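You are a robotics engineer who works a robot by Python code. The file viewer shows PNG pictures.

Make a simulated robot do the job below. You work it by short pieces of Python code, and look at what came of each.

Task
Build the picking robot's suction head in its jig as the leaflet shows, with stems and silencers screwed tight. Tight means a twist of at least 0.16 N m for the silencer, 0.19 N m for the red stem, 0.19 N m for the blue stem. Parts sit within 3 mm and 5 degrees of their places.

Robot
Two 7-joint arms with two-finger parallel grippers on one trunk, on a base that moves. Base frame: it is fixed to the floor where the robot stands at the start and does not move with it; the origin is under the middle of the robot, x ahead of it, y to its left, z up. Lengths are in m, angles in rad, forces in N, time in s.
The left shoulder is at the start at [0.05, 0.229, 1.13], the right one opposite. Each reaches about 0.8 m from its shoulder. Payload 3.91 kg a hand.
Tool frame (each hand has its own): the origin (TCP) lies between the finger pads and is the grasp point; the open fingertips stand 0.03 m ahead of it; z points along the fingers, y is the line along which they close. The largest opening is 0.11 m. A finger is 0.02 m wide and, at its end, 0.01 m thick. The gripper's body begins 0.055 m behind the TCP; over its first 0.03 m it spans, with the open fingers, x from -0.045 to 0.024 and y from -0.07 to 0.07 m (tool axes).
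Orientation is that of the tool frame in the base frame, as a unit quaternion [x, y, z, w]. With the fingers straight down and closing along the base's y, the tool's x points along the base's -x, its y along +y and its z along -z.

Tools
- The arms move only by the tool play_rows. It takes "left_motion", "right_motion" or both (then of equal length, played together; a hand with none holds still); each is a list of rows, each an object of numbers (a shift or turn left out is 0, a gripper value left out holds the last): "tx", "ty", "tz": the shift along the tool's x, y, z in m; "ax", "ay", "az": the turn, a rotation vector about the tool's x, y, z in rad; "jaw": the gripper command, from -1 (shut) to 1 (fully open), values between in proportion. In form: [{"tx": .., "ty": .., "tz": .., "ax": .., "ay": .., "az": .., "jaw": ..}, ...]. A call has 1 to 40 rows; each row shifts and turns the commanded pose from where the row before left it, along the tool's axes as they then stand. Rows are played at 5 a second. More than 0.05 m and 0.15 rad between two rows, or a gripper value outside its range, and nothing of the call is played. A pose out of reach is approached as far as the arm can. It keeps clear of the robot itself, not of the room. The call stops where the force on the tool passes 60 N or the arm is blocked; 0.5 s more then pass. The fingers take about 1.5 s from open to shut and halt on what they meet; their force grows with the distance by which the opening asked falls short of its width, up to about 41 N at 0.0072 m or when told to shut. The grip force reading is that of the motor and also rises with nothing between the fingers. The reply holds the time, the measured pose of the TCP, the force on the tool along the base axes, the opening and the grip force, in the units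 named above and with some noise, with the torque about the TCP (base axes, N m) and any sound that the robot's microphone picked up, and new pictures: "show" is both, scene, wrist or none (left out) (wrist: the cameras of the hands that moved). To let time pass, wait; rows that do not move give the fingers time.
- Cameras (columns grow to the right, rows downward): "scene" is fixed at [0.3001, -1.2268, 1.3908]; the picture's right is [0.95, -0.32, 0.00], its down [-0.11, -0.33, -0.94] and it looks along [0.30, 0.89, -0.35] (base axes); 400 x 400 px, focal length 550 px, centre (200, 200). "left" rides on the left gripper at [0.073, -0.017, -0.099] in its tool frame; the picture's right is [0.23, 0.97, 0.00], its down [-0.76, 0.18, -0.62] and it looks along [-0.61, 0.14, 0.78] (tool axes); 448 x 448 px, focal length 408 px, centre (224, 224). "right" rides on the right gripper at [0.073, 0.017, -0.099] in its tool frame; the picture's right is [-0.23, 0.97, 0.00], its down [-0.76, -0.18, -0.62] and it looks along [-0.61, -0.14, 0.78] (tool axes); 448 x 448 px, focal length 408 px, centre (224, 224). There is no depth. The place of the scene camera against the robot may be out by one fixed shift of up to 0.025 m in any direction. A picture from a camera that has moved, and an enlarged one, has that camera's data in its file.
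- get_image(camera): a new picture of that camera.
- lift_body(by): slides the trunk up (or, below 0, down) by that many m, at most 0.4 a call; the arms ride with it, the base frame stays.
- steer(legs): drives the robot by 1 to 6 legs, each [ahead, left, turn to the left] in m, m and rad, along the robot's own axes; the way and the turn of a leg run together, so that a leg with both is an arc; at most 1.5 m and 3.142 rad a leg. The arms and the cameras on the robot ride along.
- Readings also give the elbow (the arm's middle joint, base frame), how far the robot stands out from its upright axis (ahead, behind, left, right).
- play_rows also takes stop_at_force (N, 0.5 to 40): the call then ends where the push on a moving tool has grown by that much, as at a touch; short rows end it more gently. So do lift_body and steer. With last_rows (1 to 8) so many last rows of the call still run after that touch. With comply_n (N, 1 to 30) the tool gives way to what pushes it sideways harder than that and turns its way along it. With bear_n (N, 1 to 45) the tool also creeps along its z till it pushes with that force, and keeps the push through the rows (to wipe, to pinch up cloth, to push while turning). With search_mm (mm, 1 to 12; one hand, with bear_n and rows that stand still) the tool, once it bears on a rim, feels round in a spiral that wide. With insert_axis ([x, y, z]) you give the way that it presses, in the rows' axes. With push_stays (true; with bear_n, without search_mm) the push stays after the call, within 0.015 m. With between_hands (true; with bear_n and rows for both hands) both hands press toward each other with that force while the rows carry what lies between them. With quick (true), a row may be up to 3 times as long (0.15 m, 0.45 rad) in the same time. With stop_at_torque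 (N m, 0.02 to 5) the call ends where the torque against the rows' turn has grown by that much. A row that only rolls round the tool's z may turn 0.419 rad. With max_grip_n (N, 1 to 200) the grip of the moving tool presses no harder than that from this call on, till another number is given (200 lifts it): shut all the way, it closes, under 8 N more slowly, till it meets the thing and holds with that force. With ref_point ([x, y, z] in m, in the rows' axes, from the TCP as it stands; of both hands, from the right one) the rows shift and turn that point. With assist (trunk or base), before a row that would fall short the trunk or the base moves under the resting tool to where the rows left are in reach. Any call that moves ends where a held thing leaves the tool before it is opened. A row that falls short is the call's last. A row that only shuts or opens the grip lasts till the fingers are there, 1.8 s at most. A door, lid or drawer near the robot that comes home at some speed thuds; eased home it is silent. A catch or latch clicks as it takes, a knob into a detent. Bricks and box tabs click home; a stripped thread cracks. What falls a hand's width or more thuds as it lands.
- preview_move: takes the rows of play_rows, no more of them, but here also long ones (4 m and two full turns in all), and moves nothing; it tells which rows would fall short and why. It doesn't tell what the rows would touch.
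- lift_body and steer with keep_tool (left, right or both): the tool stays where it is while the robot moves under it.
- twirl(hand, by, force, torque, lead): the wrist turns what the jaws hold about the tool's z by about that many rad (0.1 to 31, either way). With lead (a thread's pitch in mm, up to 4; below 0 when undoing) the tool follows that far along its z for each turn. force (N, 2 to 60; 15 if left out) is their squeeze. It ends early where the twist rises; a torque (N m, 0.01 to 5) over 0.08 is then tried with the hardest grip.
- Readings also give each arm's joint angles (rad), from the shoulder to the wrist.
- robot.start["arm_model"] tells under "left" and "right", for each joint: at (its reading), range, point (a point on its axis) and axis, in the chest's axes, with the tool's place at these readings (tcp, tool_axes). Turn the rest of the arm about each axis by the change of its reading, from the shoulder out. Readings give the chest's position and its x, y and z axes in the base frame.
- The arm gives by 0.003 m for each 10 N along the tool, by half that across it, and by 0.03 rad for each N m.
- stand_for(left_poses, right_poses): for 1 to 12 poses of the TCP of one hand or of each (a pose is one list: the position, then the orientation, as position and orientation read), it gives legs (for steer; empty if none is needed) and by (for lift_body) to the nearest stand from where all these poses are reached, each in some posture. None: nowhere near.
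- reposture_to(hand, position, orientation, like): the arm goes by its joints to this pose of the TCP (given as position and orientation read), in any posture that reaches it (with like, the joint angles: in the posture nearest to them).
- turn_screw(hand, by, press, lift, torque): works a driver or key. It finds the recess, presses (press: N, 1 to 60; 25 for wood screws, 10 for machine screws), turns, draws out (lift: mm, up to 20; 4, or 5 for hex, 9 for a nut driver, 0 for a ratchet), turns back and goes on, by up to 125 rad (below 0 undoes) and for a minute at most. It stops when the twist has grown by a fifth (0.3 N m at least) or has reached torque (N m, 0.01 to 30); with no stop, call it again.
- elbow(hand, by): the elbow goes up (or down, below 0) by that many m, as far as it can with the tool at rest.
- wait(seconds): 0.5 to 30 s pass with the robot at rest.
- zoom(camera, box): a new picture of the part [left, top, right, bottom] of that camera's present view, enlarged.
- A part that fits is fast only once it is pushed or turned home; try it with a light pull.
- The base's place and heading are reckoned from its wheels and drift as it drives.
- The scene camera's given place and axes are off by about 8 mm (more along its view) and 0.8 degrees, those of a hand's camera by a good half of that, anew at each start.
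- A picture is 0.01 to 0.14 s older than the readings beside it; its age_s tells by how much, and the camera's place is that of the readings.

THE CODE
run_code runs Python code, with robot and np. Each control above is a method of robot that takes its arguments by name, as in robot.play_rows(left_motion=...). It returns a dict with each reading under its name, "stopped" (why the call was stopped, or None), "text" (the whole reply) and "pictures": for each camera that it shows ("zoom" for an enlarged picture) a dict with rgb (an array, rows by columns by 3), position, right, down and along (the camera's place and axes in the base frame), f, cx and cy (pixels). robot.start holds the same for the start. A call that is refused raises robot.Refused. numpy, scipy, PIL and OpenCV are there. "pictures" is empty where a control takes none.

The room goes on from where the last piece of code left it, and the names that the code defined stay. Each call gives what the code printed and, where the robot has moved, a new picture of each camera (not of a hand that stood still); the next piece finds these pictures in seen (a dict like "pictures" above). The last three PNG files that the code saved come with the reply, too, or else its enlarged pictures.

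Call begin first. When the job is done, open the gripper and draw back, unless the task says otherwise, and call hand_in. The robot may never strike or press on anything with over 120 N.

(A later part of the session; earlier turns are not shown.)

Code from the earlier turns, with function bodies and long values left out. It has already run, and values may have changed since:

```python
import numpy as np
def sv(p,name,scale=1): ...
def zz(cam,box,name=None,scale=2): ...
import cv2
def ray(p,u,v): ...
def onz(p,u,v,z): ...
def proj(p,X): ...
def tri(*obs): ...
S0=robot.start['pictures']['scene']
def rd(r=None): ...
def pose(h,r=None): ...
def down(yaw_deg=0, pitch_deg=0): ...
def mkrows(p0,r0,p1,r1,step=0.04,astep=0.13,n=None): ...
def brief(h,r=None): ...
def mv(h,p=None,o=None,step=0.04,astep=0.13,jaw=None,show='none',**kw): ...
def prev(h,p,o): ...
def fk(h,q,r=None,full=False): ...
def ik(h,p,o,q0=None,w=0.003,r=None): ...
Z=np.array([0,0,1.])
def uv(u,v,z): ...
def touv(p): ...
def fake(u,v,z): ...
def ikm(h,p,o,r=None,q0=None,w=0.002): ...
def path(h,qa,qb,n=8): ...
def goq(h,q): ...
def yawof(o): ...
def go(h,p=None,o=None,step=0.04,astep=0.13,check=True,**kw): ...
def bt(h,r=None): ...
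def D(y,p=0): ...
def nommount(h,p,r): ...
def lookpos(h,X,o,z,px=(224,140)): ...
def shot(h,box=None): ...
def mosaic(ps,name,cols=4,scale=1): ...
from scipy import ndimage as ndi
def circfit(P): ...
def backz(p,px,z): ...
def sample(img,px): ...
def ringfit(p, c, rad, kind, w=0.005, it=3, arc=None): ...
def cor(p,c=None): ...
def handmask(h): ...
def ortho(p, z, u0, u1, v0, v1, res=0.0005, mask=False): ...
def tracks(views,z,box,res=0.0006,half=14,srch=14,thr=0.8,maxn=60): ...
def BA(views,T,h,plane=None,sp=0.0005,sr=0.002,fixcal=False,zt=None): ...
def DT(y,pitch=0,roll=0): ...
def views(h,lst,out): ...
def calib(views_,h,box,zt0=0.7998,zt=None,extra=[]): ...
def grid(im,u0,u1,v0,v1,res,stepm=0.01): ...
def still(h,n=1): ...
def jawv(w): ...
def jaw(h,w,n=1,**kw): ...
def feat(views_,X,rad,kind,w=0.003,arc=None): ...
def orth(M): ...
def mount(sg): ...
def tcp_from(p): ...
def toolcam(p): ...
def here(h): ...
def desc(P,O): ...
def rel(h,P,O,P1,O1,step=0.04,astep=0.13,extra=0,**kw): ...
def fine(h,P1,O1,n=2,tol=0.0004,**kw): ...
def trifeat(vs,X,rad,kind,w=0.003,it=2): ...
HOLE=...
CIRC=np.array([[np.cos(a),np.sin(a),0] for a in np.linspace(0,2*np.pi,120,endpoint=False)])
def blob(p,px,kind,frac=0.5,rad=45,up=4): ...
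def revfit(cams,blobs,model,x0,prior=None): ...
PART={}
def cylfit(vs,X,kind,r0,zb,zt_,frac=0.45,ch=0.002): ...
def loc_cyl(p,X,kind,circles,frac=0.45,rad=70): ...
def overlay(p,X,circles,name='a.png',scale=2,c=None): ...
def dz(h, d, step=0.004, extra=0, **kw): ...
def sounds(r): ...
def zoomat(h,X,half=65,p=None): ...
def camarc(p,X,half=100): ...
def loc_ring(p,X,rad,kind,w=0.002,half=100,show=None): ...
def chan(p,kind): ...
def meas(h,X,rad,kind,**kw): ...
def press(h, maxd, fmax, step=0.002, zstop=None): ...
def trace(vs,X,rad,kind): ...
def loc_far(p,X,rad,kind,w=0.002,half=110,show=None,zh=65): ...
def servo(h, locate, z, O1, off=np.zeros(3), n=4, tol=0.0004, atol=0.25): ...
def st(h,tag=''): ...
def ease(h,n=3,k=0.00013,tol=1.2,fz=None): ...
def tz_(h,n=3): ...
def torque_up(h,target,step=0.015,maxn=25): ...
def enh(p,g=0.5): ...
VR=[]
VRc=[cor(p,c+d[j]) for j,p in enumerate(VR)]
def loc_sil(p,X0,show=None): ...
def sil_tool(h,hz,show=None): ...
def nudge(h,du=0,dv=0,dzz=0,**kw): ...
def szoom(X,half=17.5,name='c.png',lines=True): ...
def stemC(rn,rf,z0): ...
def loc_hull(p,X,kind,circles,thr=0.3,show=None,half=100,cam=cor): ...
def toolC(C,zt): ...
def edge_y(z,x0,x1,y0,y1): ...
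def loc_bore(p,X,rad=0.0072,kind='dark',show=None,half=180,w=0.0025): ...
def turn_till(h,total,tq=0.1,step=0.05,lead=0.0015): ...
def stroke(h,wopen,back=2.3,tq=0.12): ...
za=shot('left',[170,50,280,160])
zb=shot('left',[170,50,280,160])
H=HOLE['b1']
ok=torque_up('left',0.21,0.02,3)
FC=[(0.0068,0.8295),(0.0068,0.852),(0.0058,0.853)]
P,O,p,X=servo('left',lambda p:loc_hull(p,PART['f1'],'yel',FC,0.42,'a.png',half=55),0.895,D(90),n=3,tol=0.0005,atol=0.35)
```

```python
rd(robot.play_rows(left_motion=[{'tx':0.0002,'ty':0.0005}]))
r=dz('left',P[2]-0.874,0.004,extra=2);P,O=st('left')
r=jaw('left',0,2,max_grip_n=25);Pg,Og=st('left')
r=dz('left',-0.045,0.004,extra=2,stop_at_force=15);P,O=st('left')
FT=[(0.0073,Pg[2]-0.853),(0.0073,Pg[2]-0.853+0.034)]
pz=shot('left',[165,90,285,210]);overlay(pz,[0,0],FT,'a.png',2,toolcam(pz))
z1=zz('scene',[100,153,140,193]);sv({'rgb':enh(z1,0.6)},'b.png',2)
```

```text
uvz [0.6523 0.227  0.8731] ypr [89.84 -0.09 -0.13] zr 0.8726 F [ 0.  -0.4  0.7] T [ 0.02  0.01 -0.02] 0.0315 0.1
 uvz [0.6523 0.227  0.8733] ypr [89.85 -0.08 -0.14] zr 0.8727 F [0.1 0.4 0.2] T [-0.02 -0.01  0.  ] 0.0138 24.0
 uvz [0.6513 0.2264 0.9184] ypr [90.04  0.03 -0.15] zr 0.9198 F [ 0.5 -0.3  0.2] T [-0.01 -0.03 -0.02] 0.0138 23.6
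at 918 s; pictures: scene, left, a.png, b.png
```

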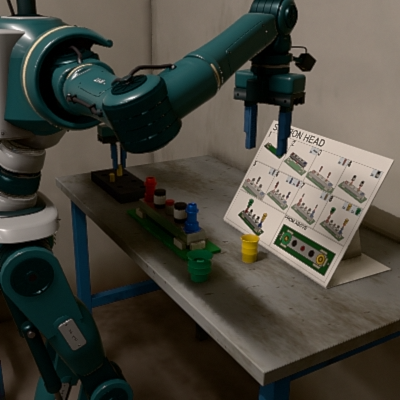

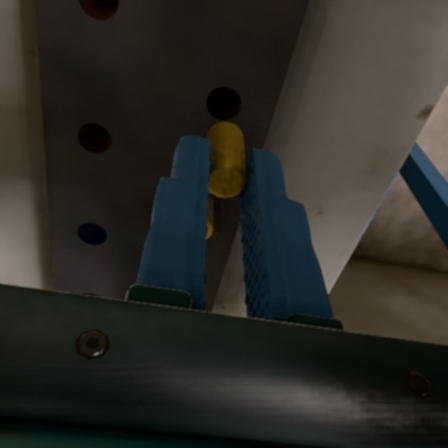

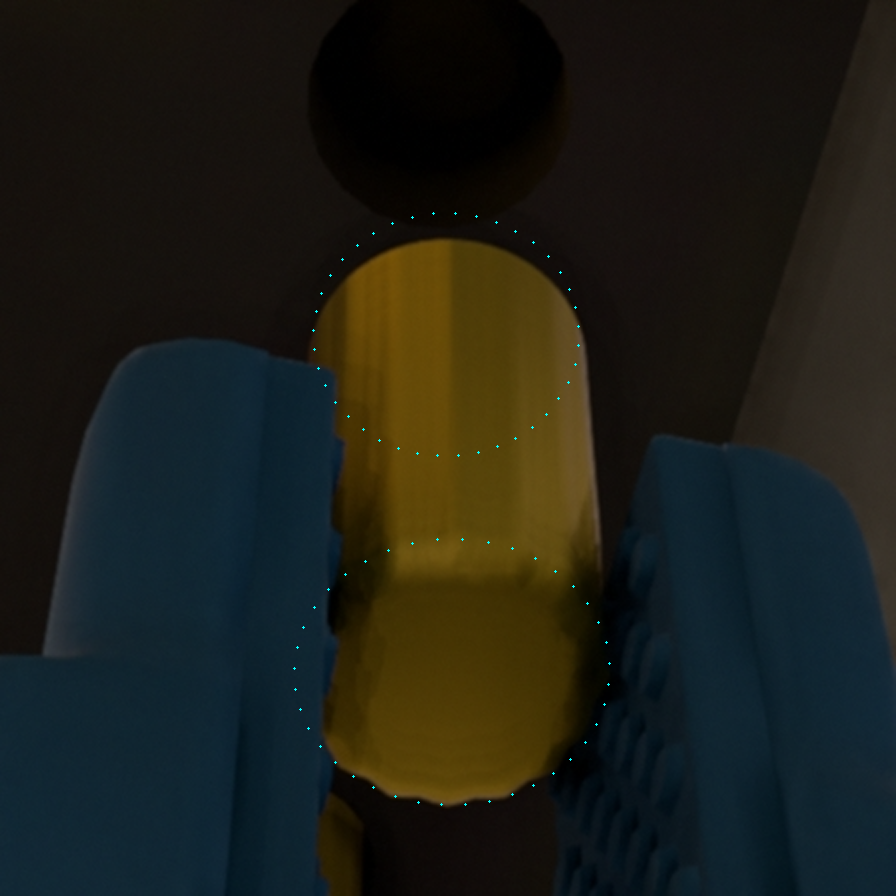

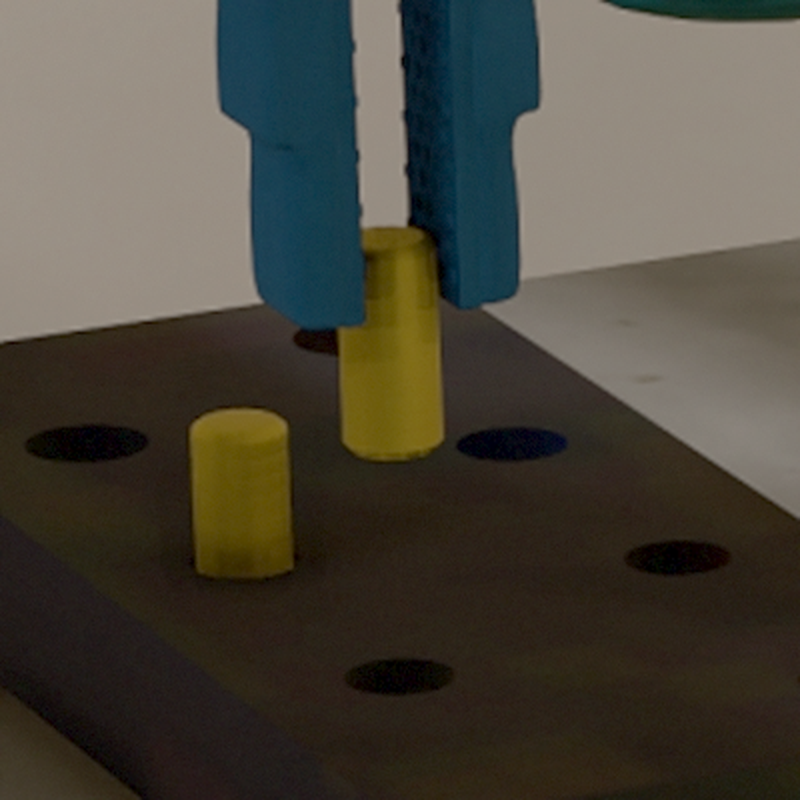

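```python
H=np.array([*HOLE['red'][:2],0.9155])
go('left',[P[0],P[1],1.0],D(90));go('left',[H[0],H[1],1.0],D(90));go('left',[H[0],H[1],0.982],D(90),step=0.01)
P,O,p,X=servo('left',lambda p:loc_ring(p,H-Z*0.001,0.0078,'-R',0.0015,70,'a.png'),0.978,D(90),off=np.array([0.0,0.0,0]),n=3,tol=0.0005,atol=0.35)
szoom(H+Z*0.01,15,'b.png')
```

```text
ring r 0.0078 sd 0.00001 n 70 servo [0.662  0.0302 0.9145] e(tool) [-1.03 -0.02] dz -3.0 ang [0.01 0.11 0.03]
  ring r 0.0079 sd 0.00002 n 70 servo [0.6633 0.0316 0.9145] e(tool) [-0.91  0.24] dz -2.0 ang [-0.05  0.15  0.11]
  ring r 0.0078 sd 0.00002 n 70 servo [0.6627 0.0322 0.9145] e(tool) [-0.41  0.27] dz 0.4 ang [-0.    0.18  0.01]
at 923 s; pictures: scene, left, a.png, b.png
```

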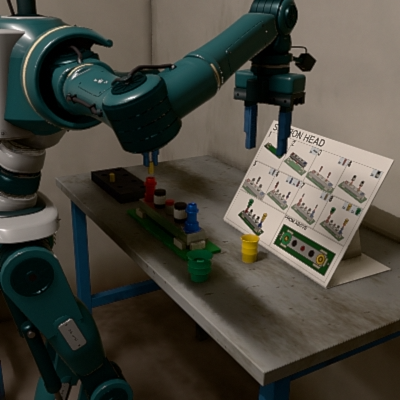

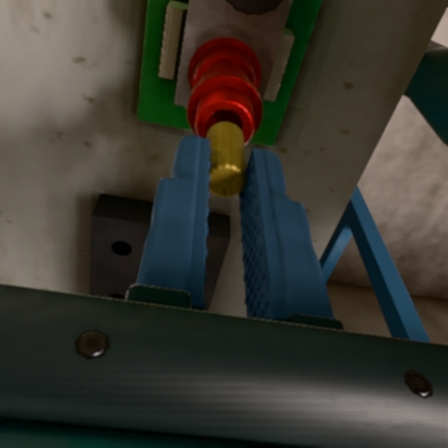

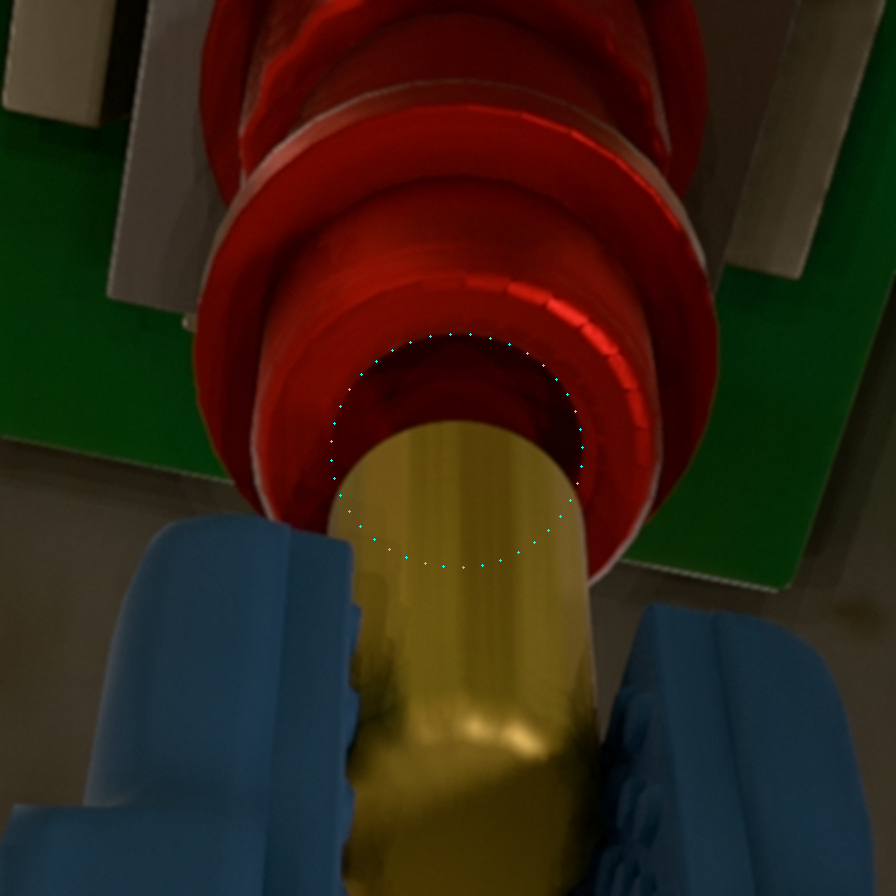

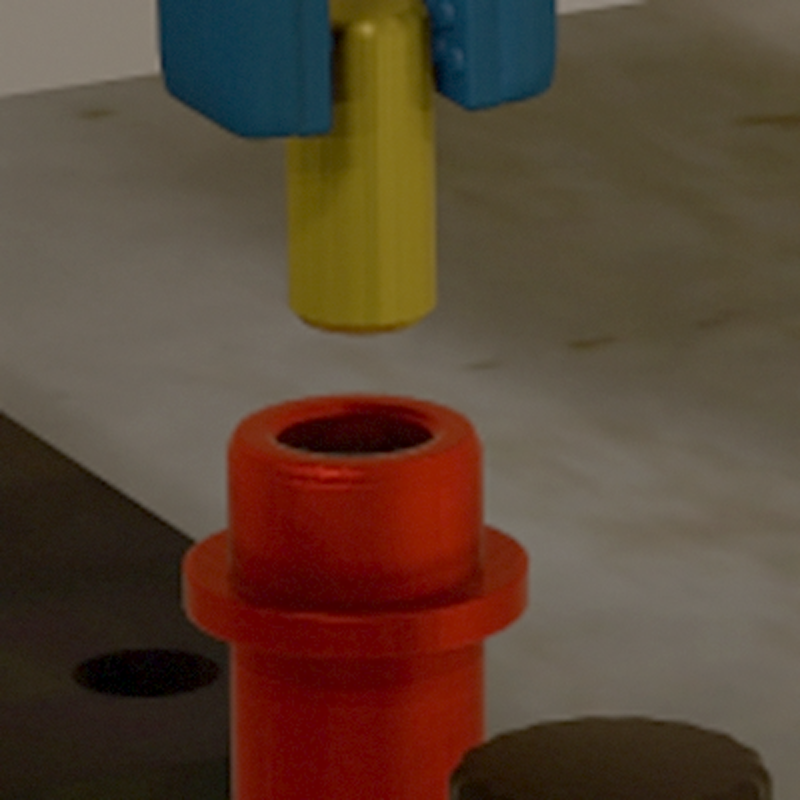

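```python
nudge('left',-0.0003,0.0012,-0.006)
szoom(H+Z*0.01,15,'a.png')
r=dz('left',0.026,0.0015,stop_at_force=3);P,O=st('left')
szoom(H+Z*0.01,15,'b.png')
```

```text
STOPPED: stopped in row 13 (left hand): the force on the tool changed by as much as was asked; the commanded pose now l
 uvz [0.6614 0.0309 0.9566] ypr [89.9  -0.18 -0.12] zr 0.9569 F [ 1.5  0.9 -0.5] T [-0.03 -0.05 -0.04] 0.0138 23.8
  > stopped in row 13 (left hand): the force on the tool changed by as much as was asked; the commanded pose now lies on the row's line, as far along as the tool got
at 927 s; pictures: scene, left, a.png, b.png
```

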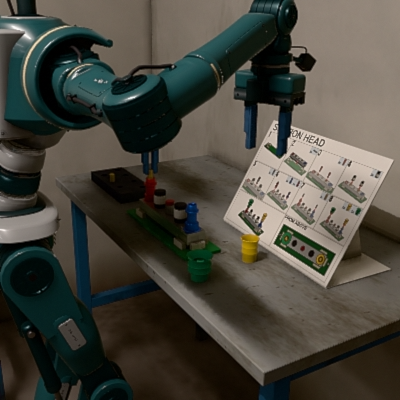

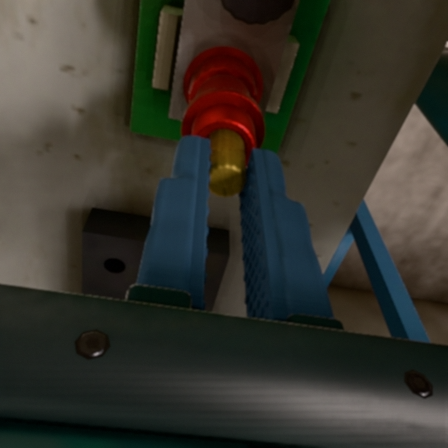

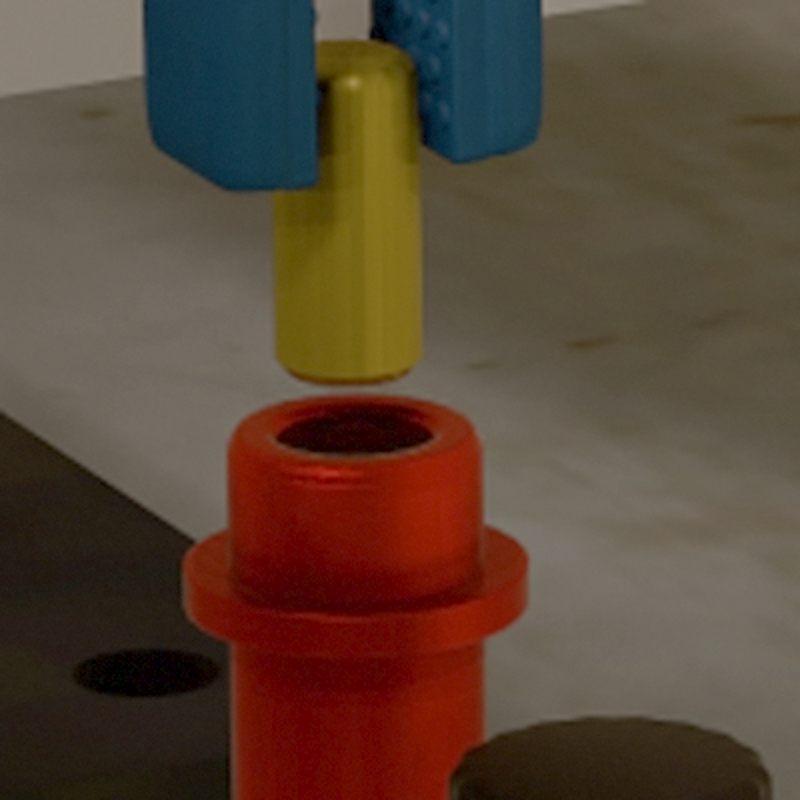

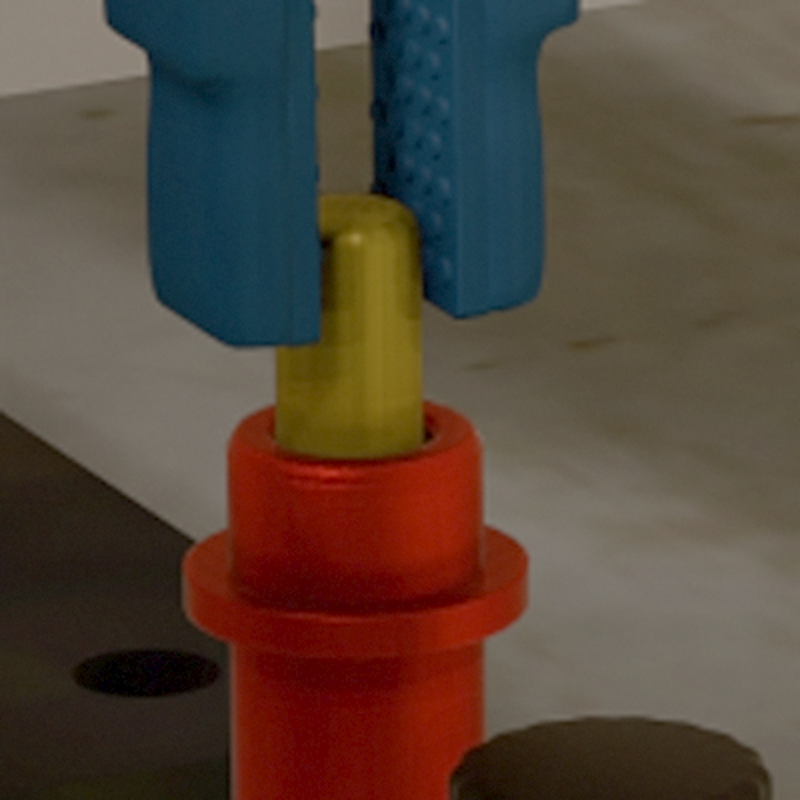

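```python
nudge('left',0.0005,0.0002)
r=press('left',0.012,14)
szoom(H+Z*0.01,15,'b.png')
```

```text
cmd 2.0 z 0.9562 F [0.1 0.2 0.6] T [-0.   -0.01 -0.02] 0.0138
  cmd 4.0 z 0.9535 F [-0.6 -0.5  0.1] T [0.02 0.02 0.  ] 0.0138
  cmd 6.0 z 0.9527 F [ 0.2  0.7 -0.2] T [0.02 0.03 0.  ] 0.0138
  cmd 8.0 z 0.9508 F [-0.2 -0.5 -0.8] T [-0.01 -0.06 -0.01] 0.0138
  cmd 10.0 z 0.9485 F [-0.6  1.   2.2] T [-0.   -0.02  0.  ] 0.0138
  cmd 12.0 z 0.9485 F [-0.6  0.8  7.3] T [ 0.05  0.02 -0.04] 0.0138
at 931 s; pictures: scene, left, b.png
```

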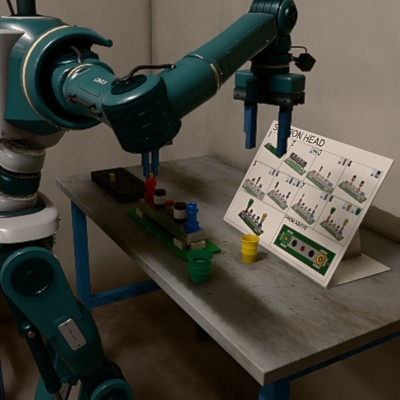

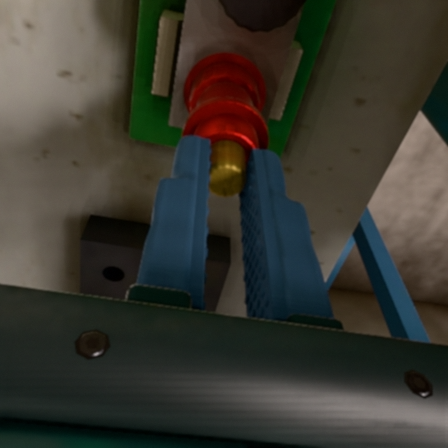

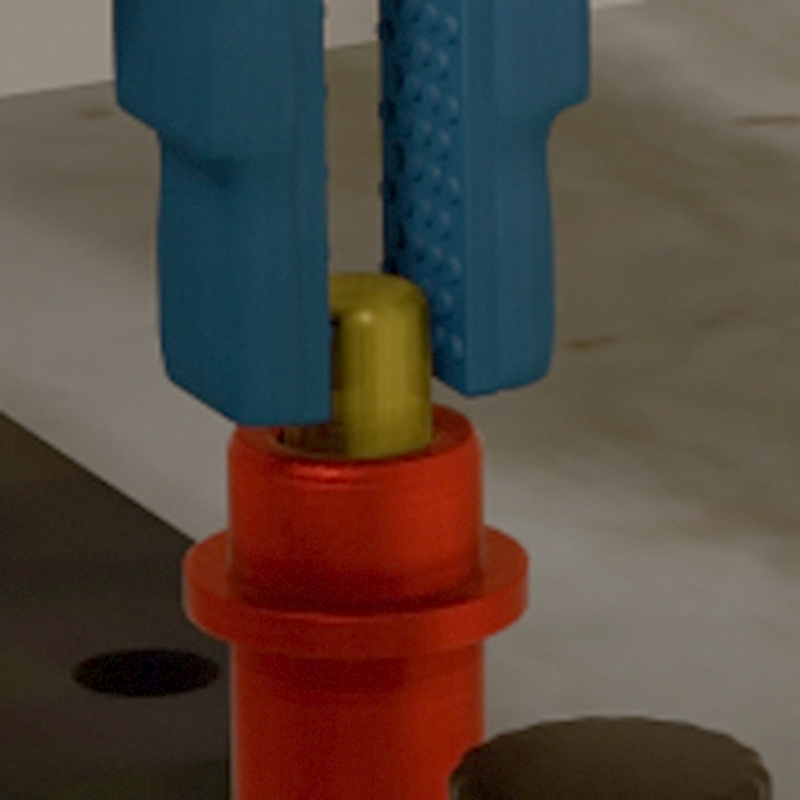

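```python
r=press('left',0.006,15)
szoom(H+Z*0.01,15,'a.png')
dz('left',-0.0065,0.002,extra=2);st('left')
jaw('left',0.032,1);dz('left',-0.06,0.015)
szoom(H+Z*0.01,15,'b.png')
zz('scene',[298,195,328,225],'c.png')
```

```text
cmd 2.0 z 0.9484 F [-1.2  0.5 12.6] T [ 0.05  0.04 -0.03] 0.0138
  cmd 4.0 z 0.9482 F [-0.3  0.7 15.6] T [0.03 0.01 0.04] 0.0138
 uvz [0.6624 0.032  0.9483] ypr [90.   -0.03 -0.09] zr 0.9484 F [-0.3 -0.6  3.4] T [-0.03 -0.01  0.  ] 0.0138 23.5
at 936 s; pictures: scene, left, a.png, b.png, c.png
```

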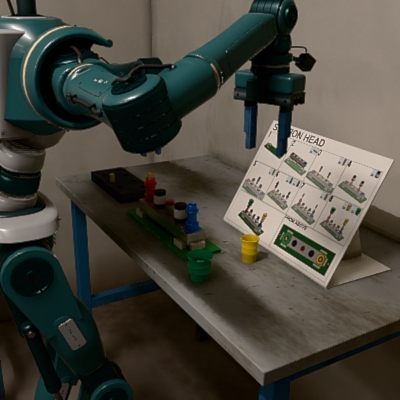

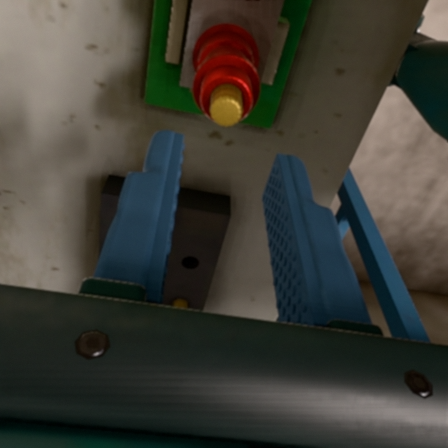

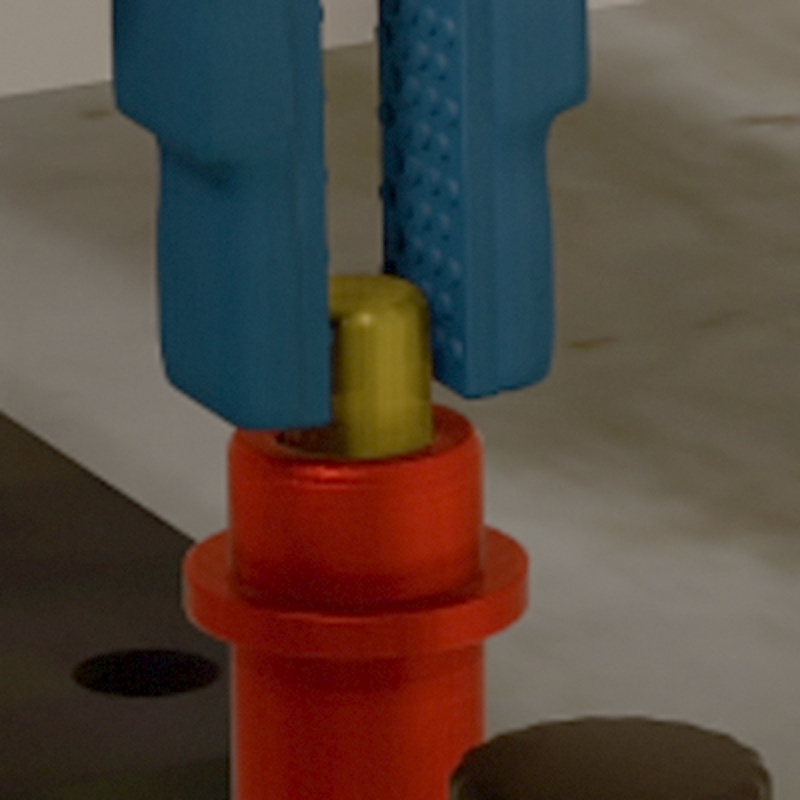

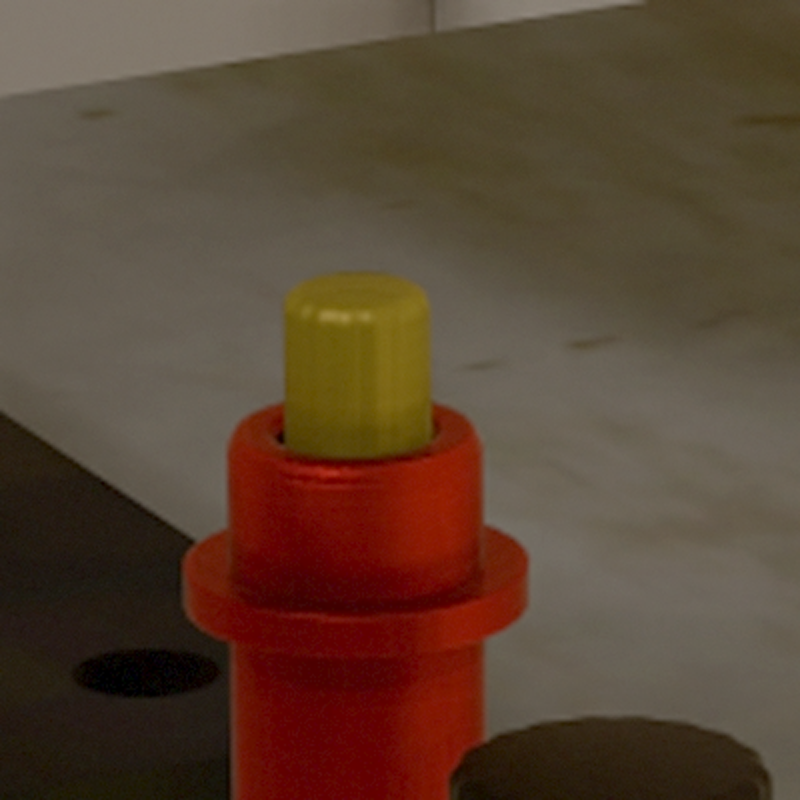

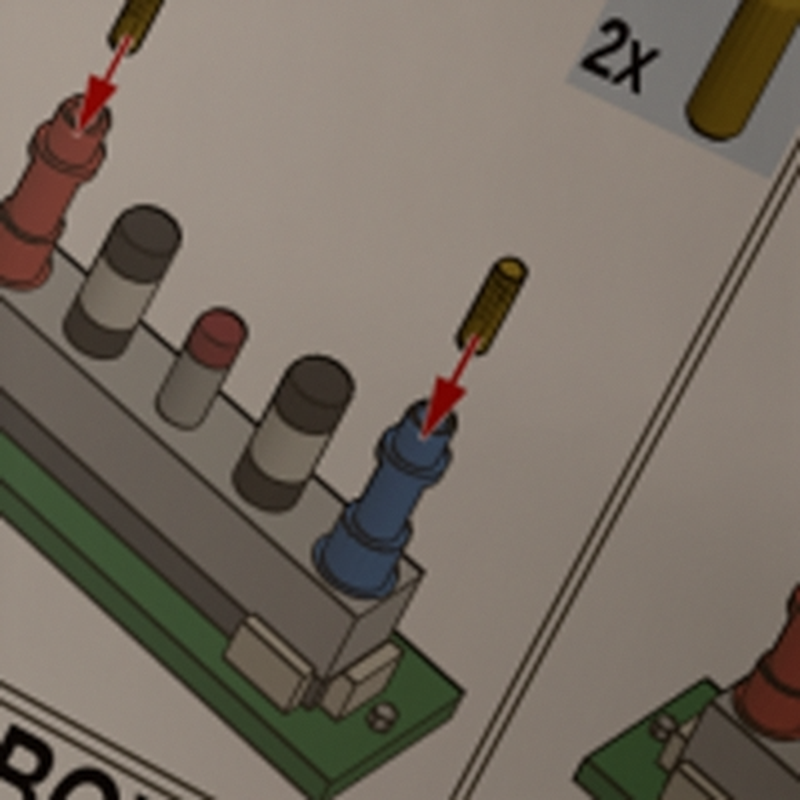

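```python
sv({'rgb':enh(zz('scene',[320,208,352,240]),0.7)},'c.png',2.5)
X=PART['f2'];FC=[(0.0075,0.8295),(0.0075,0.852),(0.0063,0.853)]
go('left',[X[0],X[1],1.0],D(90),jaw=jawv(0.032));go('left',[X[0],X[1],0.90],D(90))
P,O,p,X=servo('left',lambda p:loc_hull(p,PART['f2'],'yel',FC,0.42,None,half=55),0.895,D(90),n=3,tol=0.0005,atol=0.35)
r=dz('left',P[2]-0.874,0.004,extra=2);P,O=st('left')
r=jaw('left',0,2,max_grip_n=25);Pg,Og=st('left')
r=dz('left',-0.045,0.004,extra=2,stop_at_force=15);P,O=st('left')
FT=[(0.0073,Pg[2]-0.853),(0.0073,Pg[2]-0.853+0.031)]
pz=shot('left',[165,90,285,210]);overlay(pz,[0,0],FT,'a.png',2,toolcam(pz))
H=np.array([*HOLE['blue'][:2],0.9155])
go('left',[P[0],P[1],1.02],D(90));go('left',[H[0],H[1],1.02],D(90));go('left',[H[0],H[1],0.984],D(90),step=0.01)
P,O,p,X=servo('left',lambda p:loc_ring(p,H-Z*0.001,0.0078,'-G',0.0015,70),0.978,D(90),off=np.array([0.0005,0.0,0]),n=3,tol=0.0005,atol=0.35)
szoom(H+Z*0.01,15,'b.png')
```

```text
hull dr 0.39 rms 1.9 servo [0.6526 0.2896 0.8539] e(tool) [-1.28  1.17] dz -6.8 ang [0.23 0.08 0.02]
  hull dr 0.47 rms 2.0 servo [0.6525 0.2882 0.8539] e(tool) [-0.    0.02] dz -1.9 ang [ 0.14  0.08 -0.11]
 uvz [0.6517 0.2889 0.8708] ypr [90.04  0.24 -0.04] zr 0.8708 F [-0.4 -0.1 -0.4] T [-0.02  0.    0.01] 0.0315 0.0
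 uvz [0.6517 0.2889 0.8709] ypr [90.03  0.25 -0.04] zr 0.8709 F [-0.3  0.2 -0.5] T [ 0.04 -0.03  0.  ] 0.0135 24.3
 uvz [0.6498 0.2892 0.9179] ypr [90.04  0.32 -0.05] zr 0.9182 F [-0.5 -0.7 -0.4] T [-0.06  0.01 -0.03] 0.0135 24.1
  ring r 0.0083 sd 0.00011 n 52 servo [ 0.6637 -0.1943  0.9145] e(tool) [-0.21 -0.19] dz -4.6 ang [-0.16  0.12 -0.07]
  ring r 0.0083 sd 0.00011 n 49 servo [ 0.6636 -0.1944  0.9145] e(tool) [ 0.22 -0.17] dz -0.3 ang [-0.19  0.11 -0.08]
at 952 s; pictures: scene, left, c.png, a.png, b.png
```

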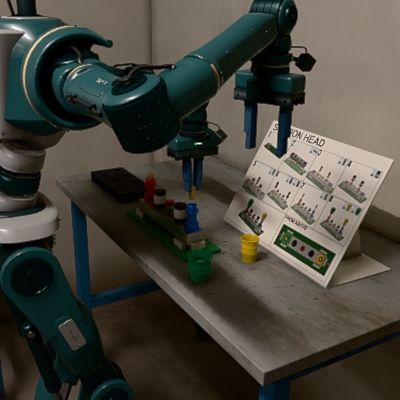

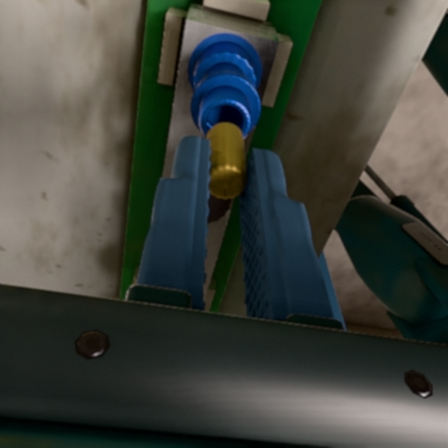

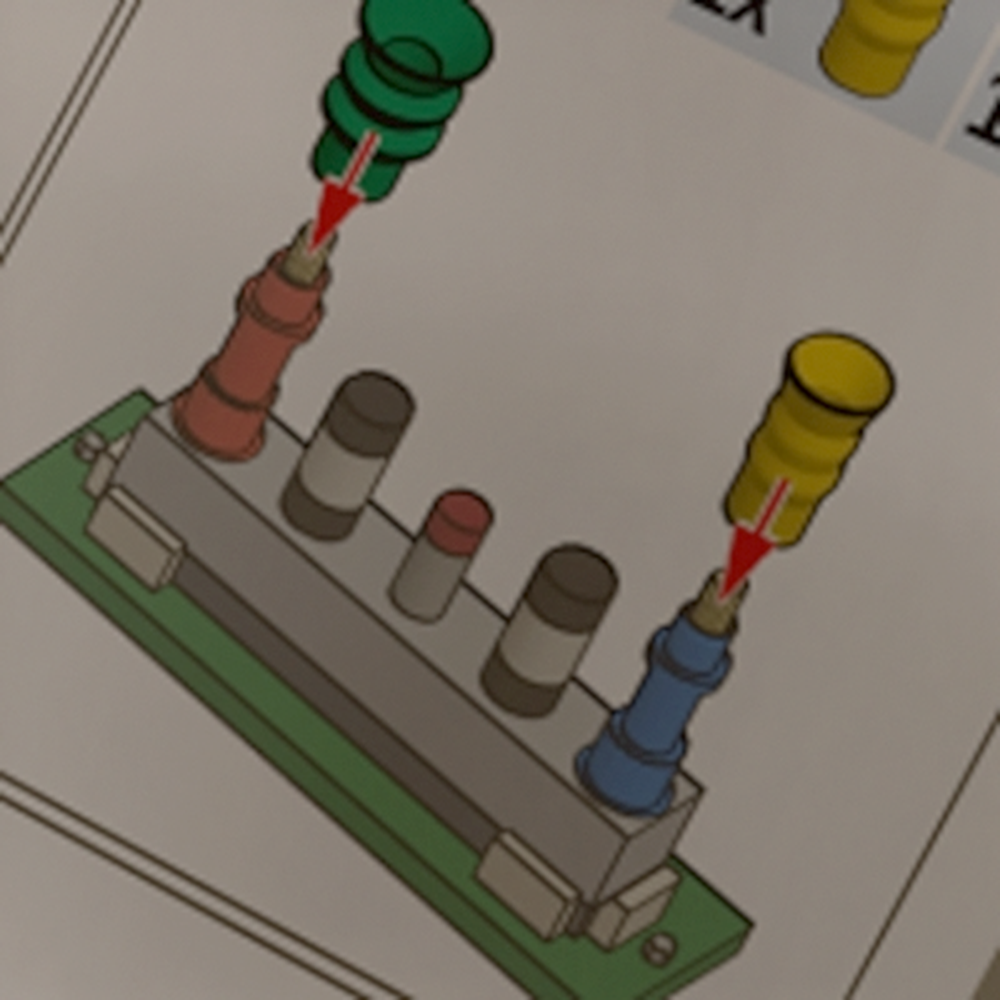

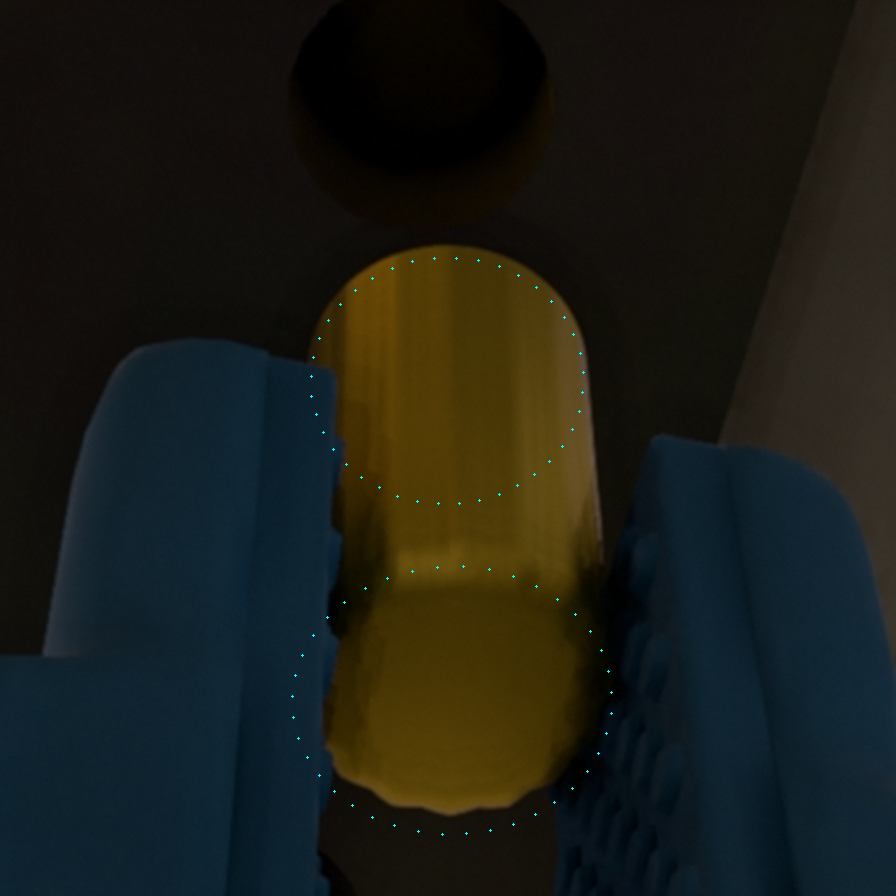

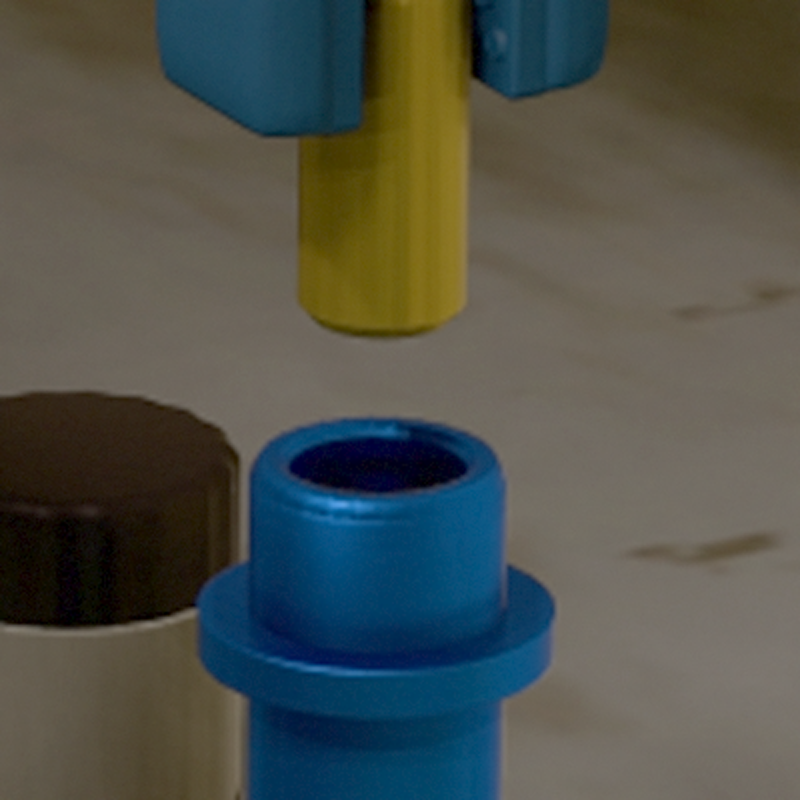

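```python
nudge('left',0.0,0.0005,-0.006)
szoom(H+Z*0.01,15,'a.png')
r=dz('left',0.028,0.0015,stop_at_force=3);P,O=st('left')
szoom(H+Z*0.01,15,'b.png')
```

```text
STOPPED: stopped in row 19 (left hand): the force on the tool changed by as much as was asked; the commanded pose now l
 uvz [ 0.6639 -0.1927  0.947 ] ypr [89.95  0.14 -0.  ] zr 0.9476 F [-0.4  0.2  0.8] T [-0.03  0.02 -0.04] 0.0135 24.4
  > stopped in row 19 (left hand): the force on the tool changed by as much as was asked; the commanded pose now lies on the row's line, as far along as the tool got
at 957 s; pictures: scene, left, a.png, b.png
```

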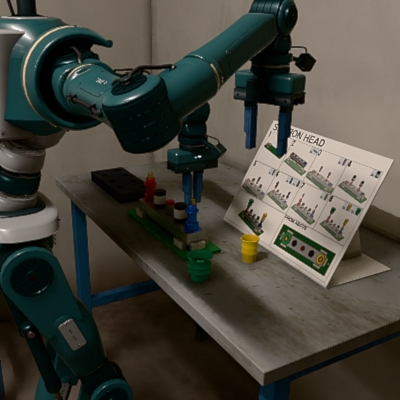

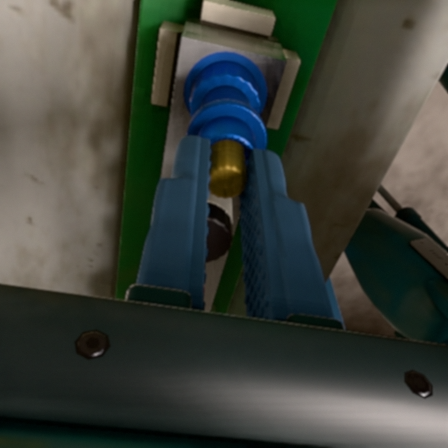

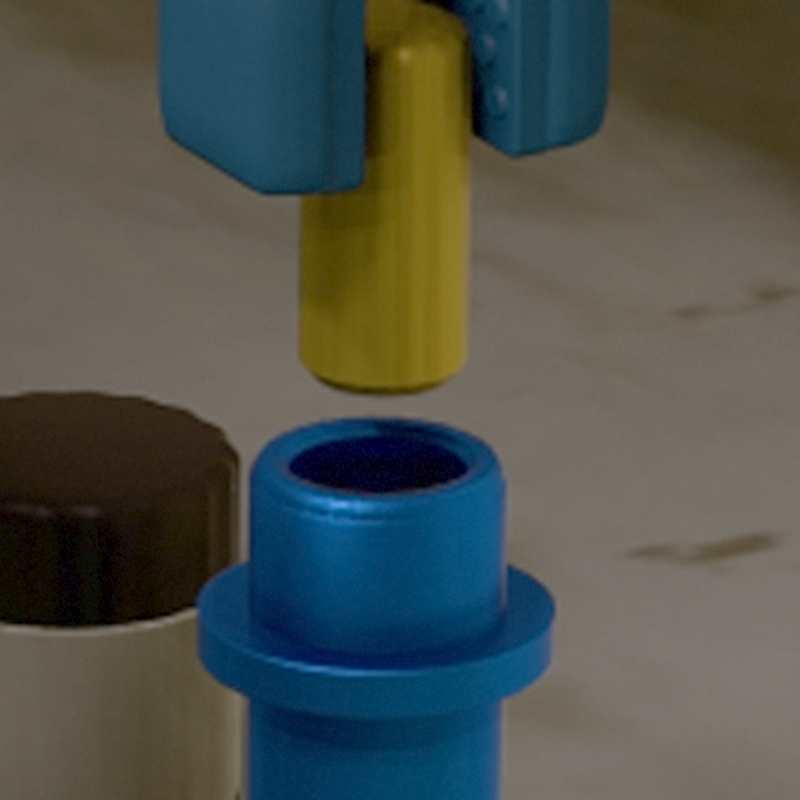

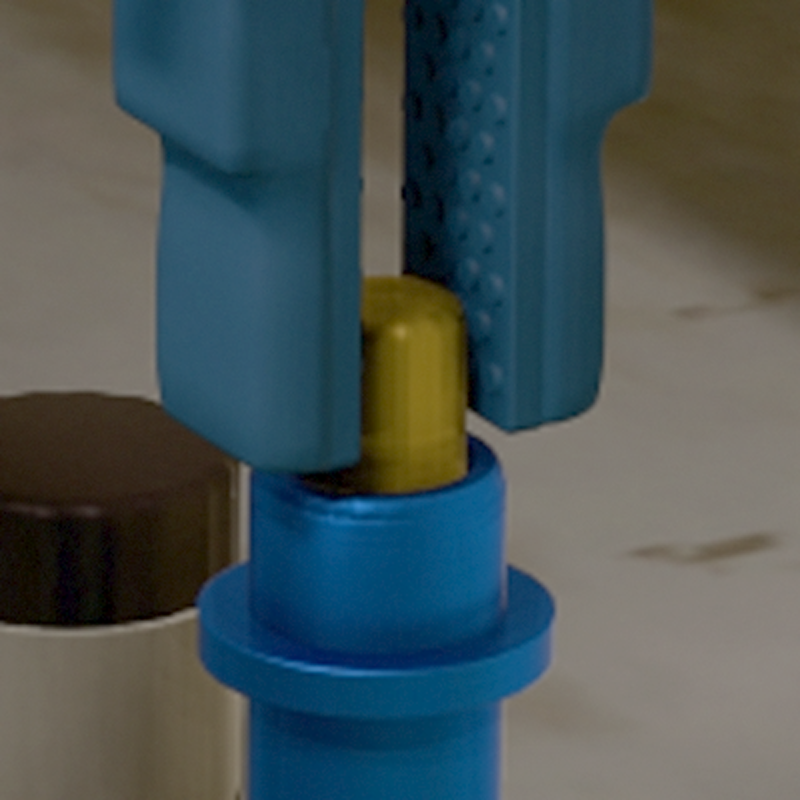

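```python
r=press('left',0.006,8)
dz('left',-0.004,0.002,extra=1);jaw('left',0.032,1);dz('left',-0.08,0.015)
go('left',uv(0.66,0.33,1.08),D(110))
zg=zz('scene',[180,244,220,284]);zy=zz('scene',[230,228,270,268])
sv({'rgb':np.hstack([enh(zg,0.7),enh(zy,0.7)])},'a.png',2)
for X in (PART['green'],PART['yel']): print((X-np.array(S0['position']))@np.array(S0['along'])/zg['f']/2*1000,'mm/px')
szoom(HOLE['mid']+Z*0.04,40,'b.png')
```

```text
cmd 2.0 z 0.9476 F [-0.4 -0.7  3.7] T [-0.03  0.03  0.02] 0.0135
  cmd 4.0 z 0.9475 F [-2.  -0.6  9.5] T [-0.03  0.03  0.01] 0.0135
0.10904976099279341 mm/px
0.1168693705240163 mm/px
at 965 s; pictures: scene, left, a.png, b.png
```

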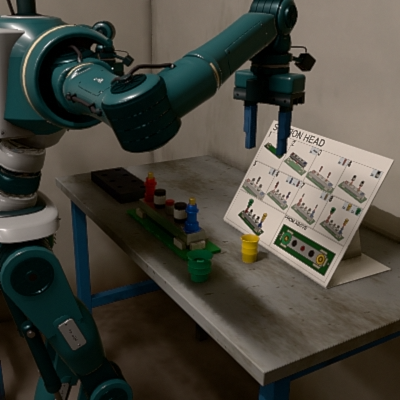

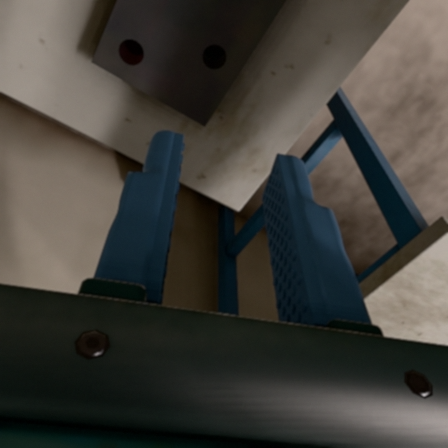

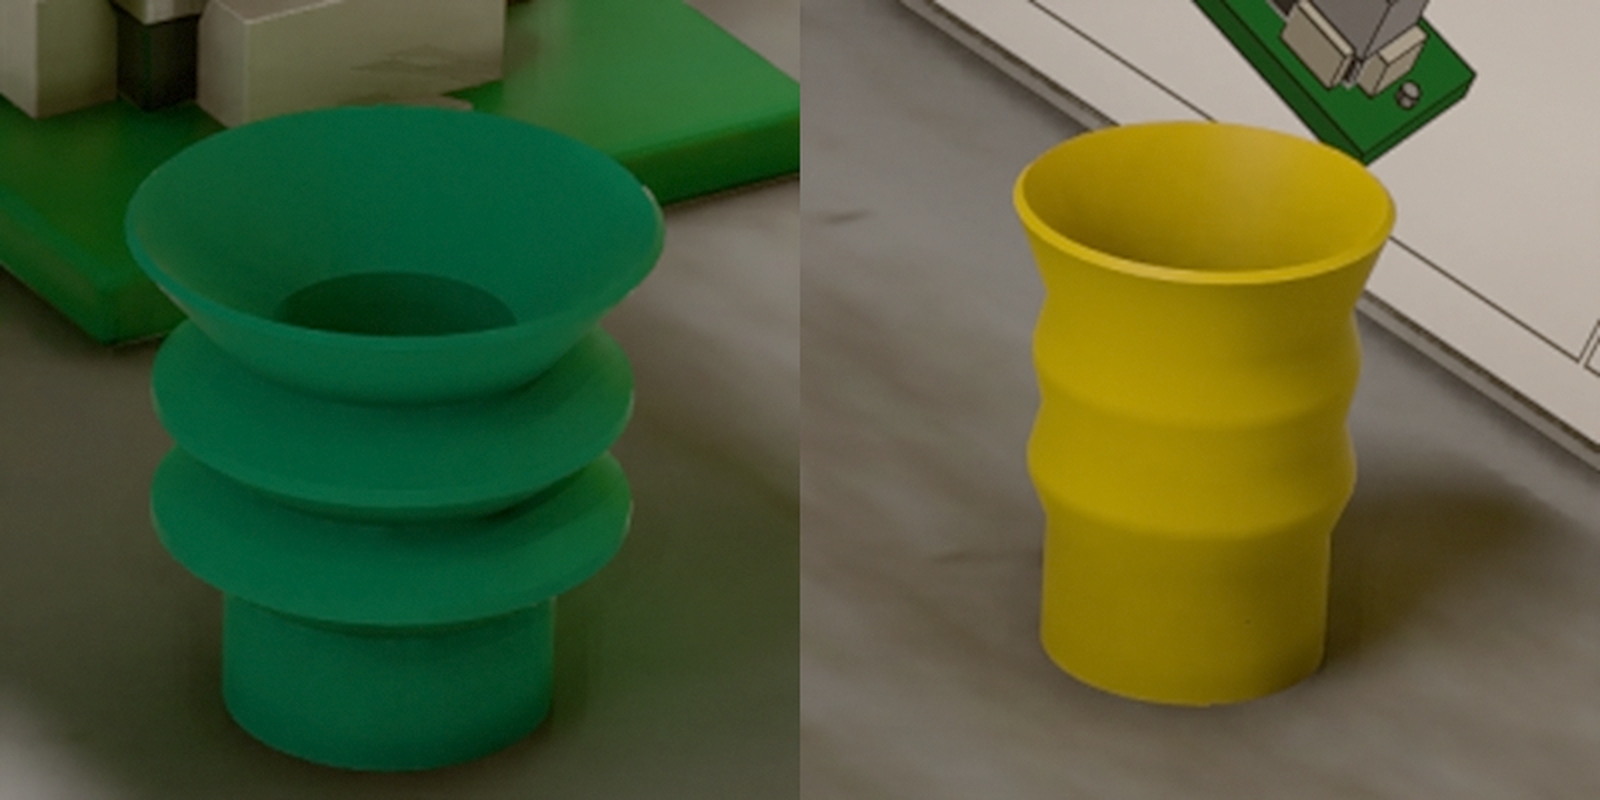

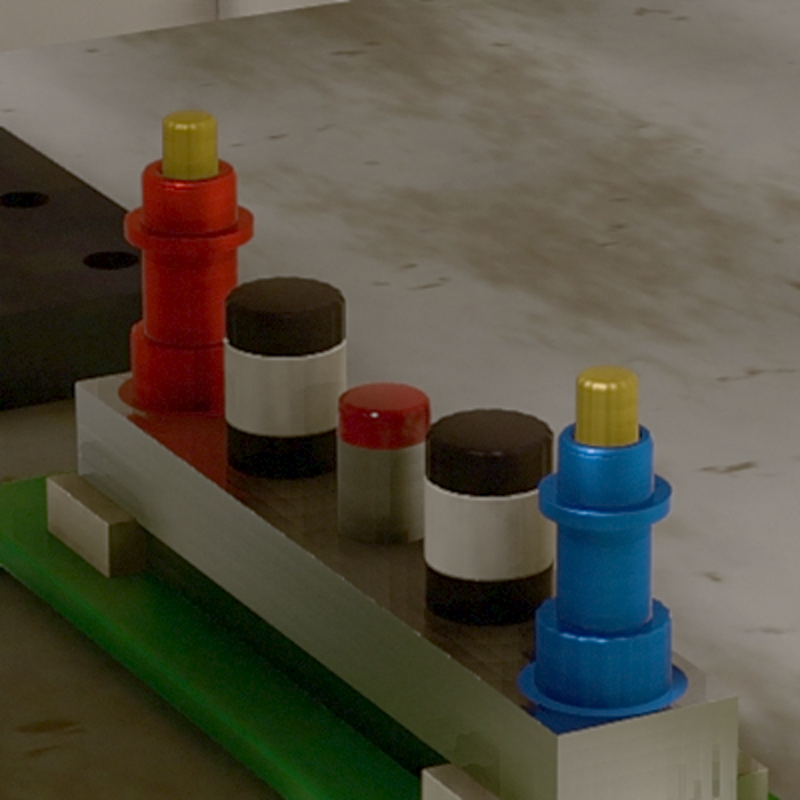

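```python
def cupfit(idx,X,kind,model,x0):
    cams=[];bl=[]
    for j in idx:
        p=VR[j];c=VRc[j];a=ndi.gaussian_filter(np.asarray(p['rgb']).astype(float),(0.6,0.6,0));s=chan({'rgb':a},kind)/(a.max(2)+12)
        pts=np.vstack([proj(c,np.array([X[0],X[1],z])+CIRC*(r_+0.005)) for r_,z in model(x0)]);m=np.zeros(s.shape,np.uint8);cv2.fillConvexPoly(m,cv2.convexHull(pts.astype(np.int32)),1)
        lab,n=ndi.label(ndi.binary_opening((s>(0.42 if kind=='green' else 0.55))&(m>0)));k=np.argmax(ndi.sum(lab>0,lab,range(1,n+1)))+1
        yy,xx=np.nonzero(lab==k);bl.append(np.c_[xx+.5,yy+.5]);cams.append(c)
    x,e=revfit(cams,bl,model,x0);print(kind,touv([x[0],x[1],x[2]]),x[3:],e);return np.array(x[:3])
gm=lambda x:[(0.018,0.8002),(0.0262,0.8225),(0.0262,0.836),(x[3],x[2])]
ym=lambda x:[(0.0167,0.8002),(0.0192,0.8225),(0.0192,0.836),(x[3],x[2])]
PART['green']=cupfit([6,7,8,9,10,12],PART['green'],'green',gm,[*PART['green'][:2],0.855,0.029])
PART['yel']=cupfit([5,7,8,9,10,12],PART['yel'],'yel',ym,[*PART['yel'][:2],0.855,0.022])
for n,p_,y in(('g',[*PART['green'][:2],0.86],-90),('y',[*PART['yel'][:2],0.86],-90),('r',[*HOLE['red'][:2],1.02],-90),('r',[*HOLE['red'][:2],0.95],-90),('b',[*HOLE['blue'][:2],0.95],-90)):
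    q,e,m=ikm('right',p_,D(y));print(n,np.round(q,2),round(e,4),round(m,2),touv(fk('right',q,full=True)[2][3]))
q,e,m=ikm('left',[*PART['green'][:2],0.86],D(90));print('left to green',np.round(q,2),round(e,4),round(m,2))
```

```text
green [ 0.6026 -0.3336  0.8557] [0.0282] 0.8090983703797808
yel [ 0.7495 -0.3121  0.8531] [0.0233] 1.9696379730900035
g [ 1.02  1.25 -1.71  2.25 -2.16  1.2  -0.43] 0.0 0.26 [ 0.4732 -0.577   1.1703]
y [ 1.19  0.92 -1.66  1.76 -1.89  1.23 -0.66] 0.0 0.76 [ 0.5628 -0.5228  1.1558]
r [ 1.55 -0.   -1.63  1.69 -1.6   1.52  0.13] 0.0 0.4 [ 0.6822 -0.2678  1.2259]
r [ 1.42 -0.01 -1.72  1.65 -1.74  1.43  0.12] 0.0 0.39 [ 0.678  -0.2653  1.1838]
b [ 1.34  0.75 -1.66  2.17 -1.85  1.46 -0.13] 0.0 0.35 [ 0.6065 -0.4864  1.1772]
left to green [ 0.89 -0.35 -1.57  1.26 -2.26  1.48  0.02] 0.0651 0.05
at 965 s; pictures: none, as the robot has not moved
```

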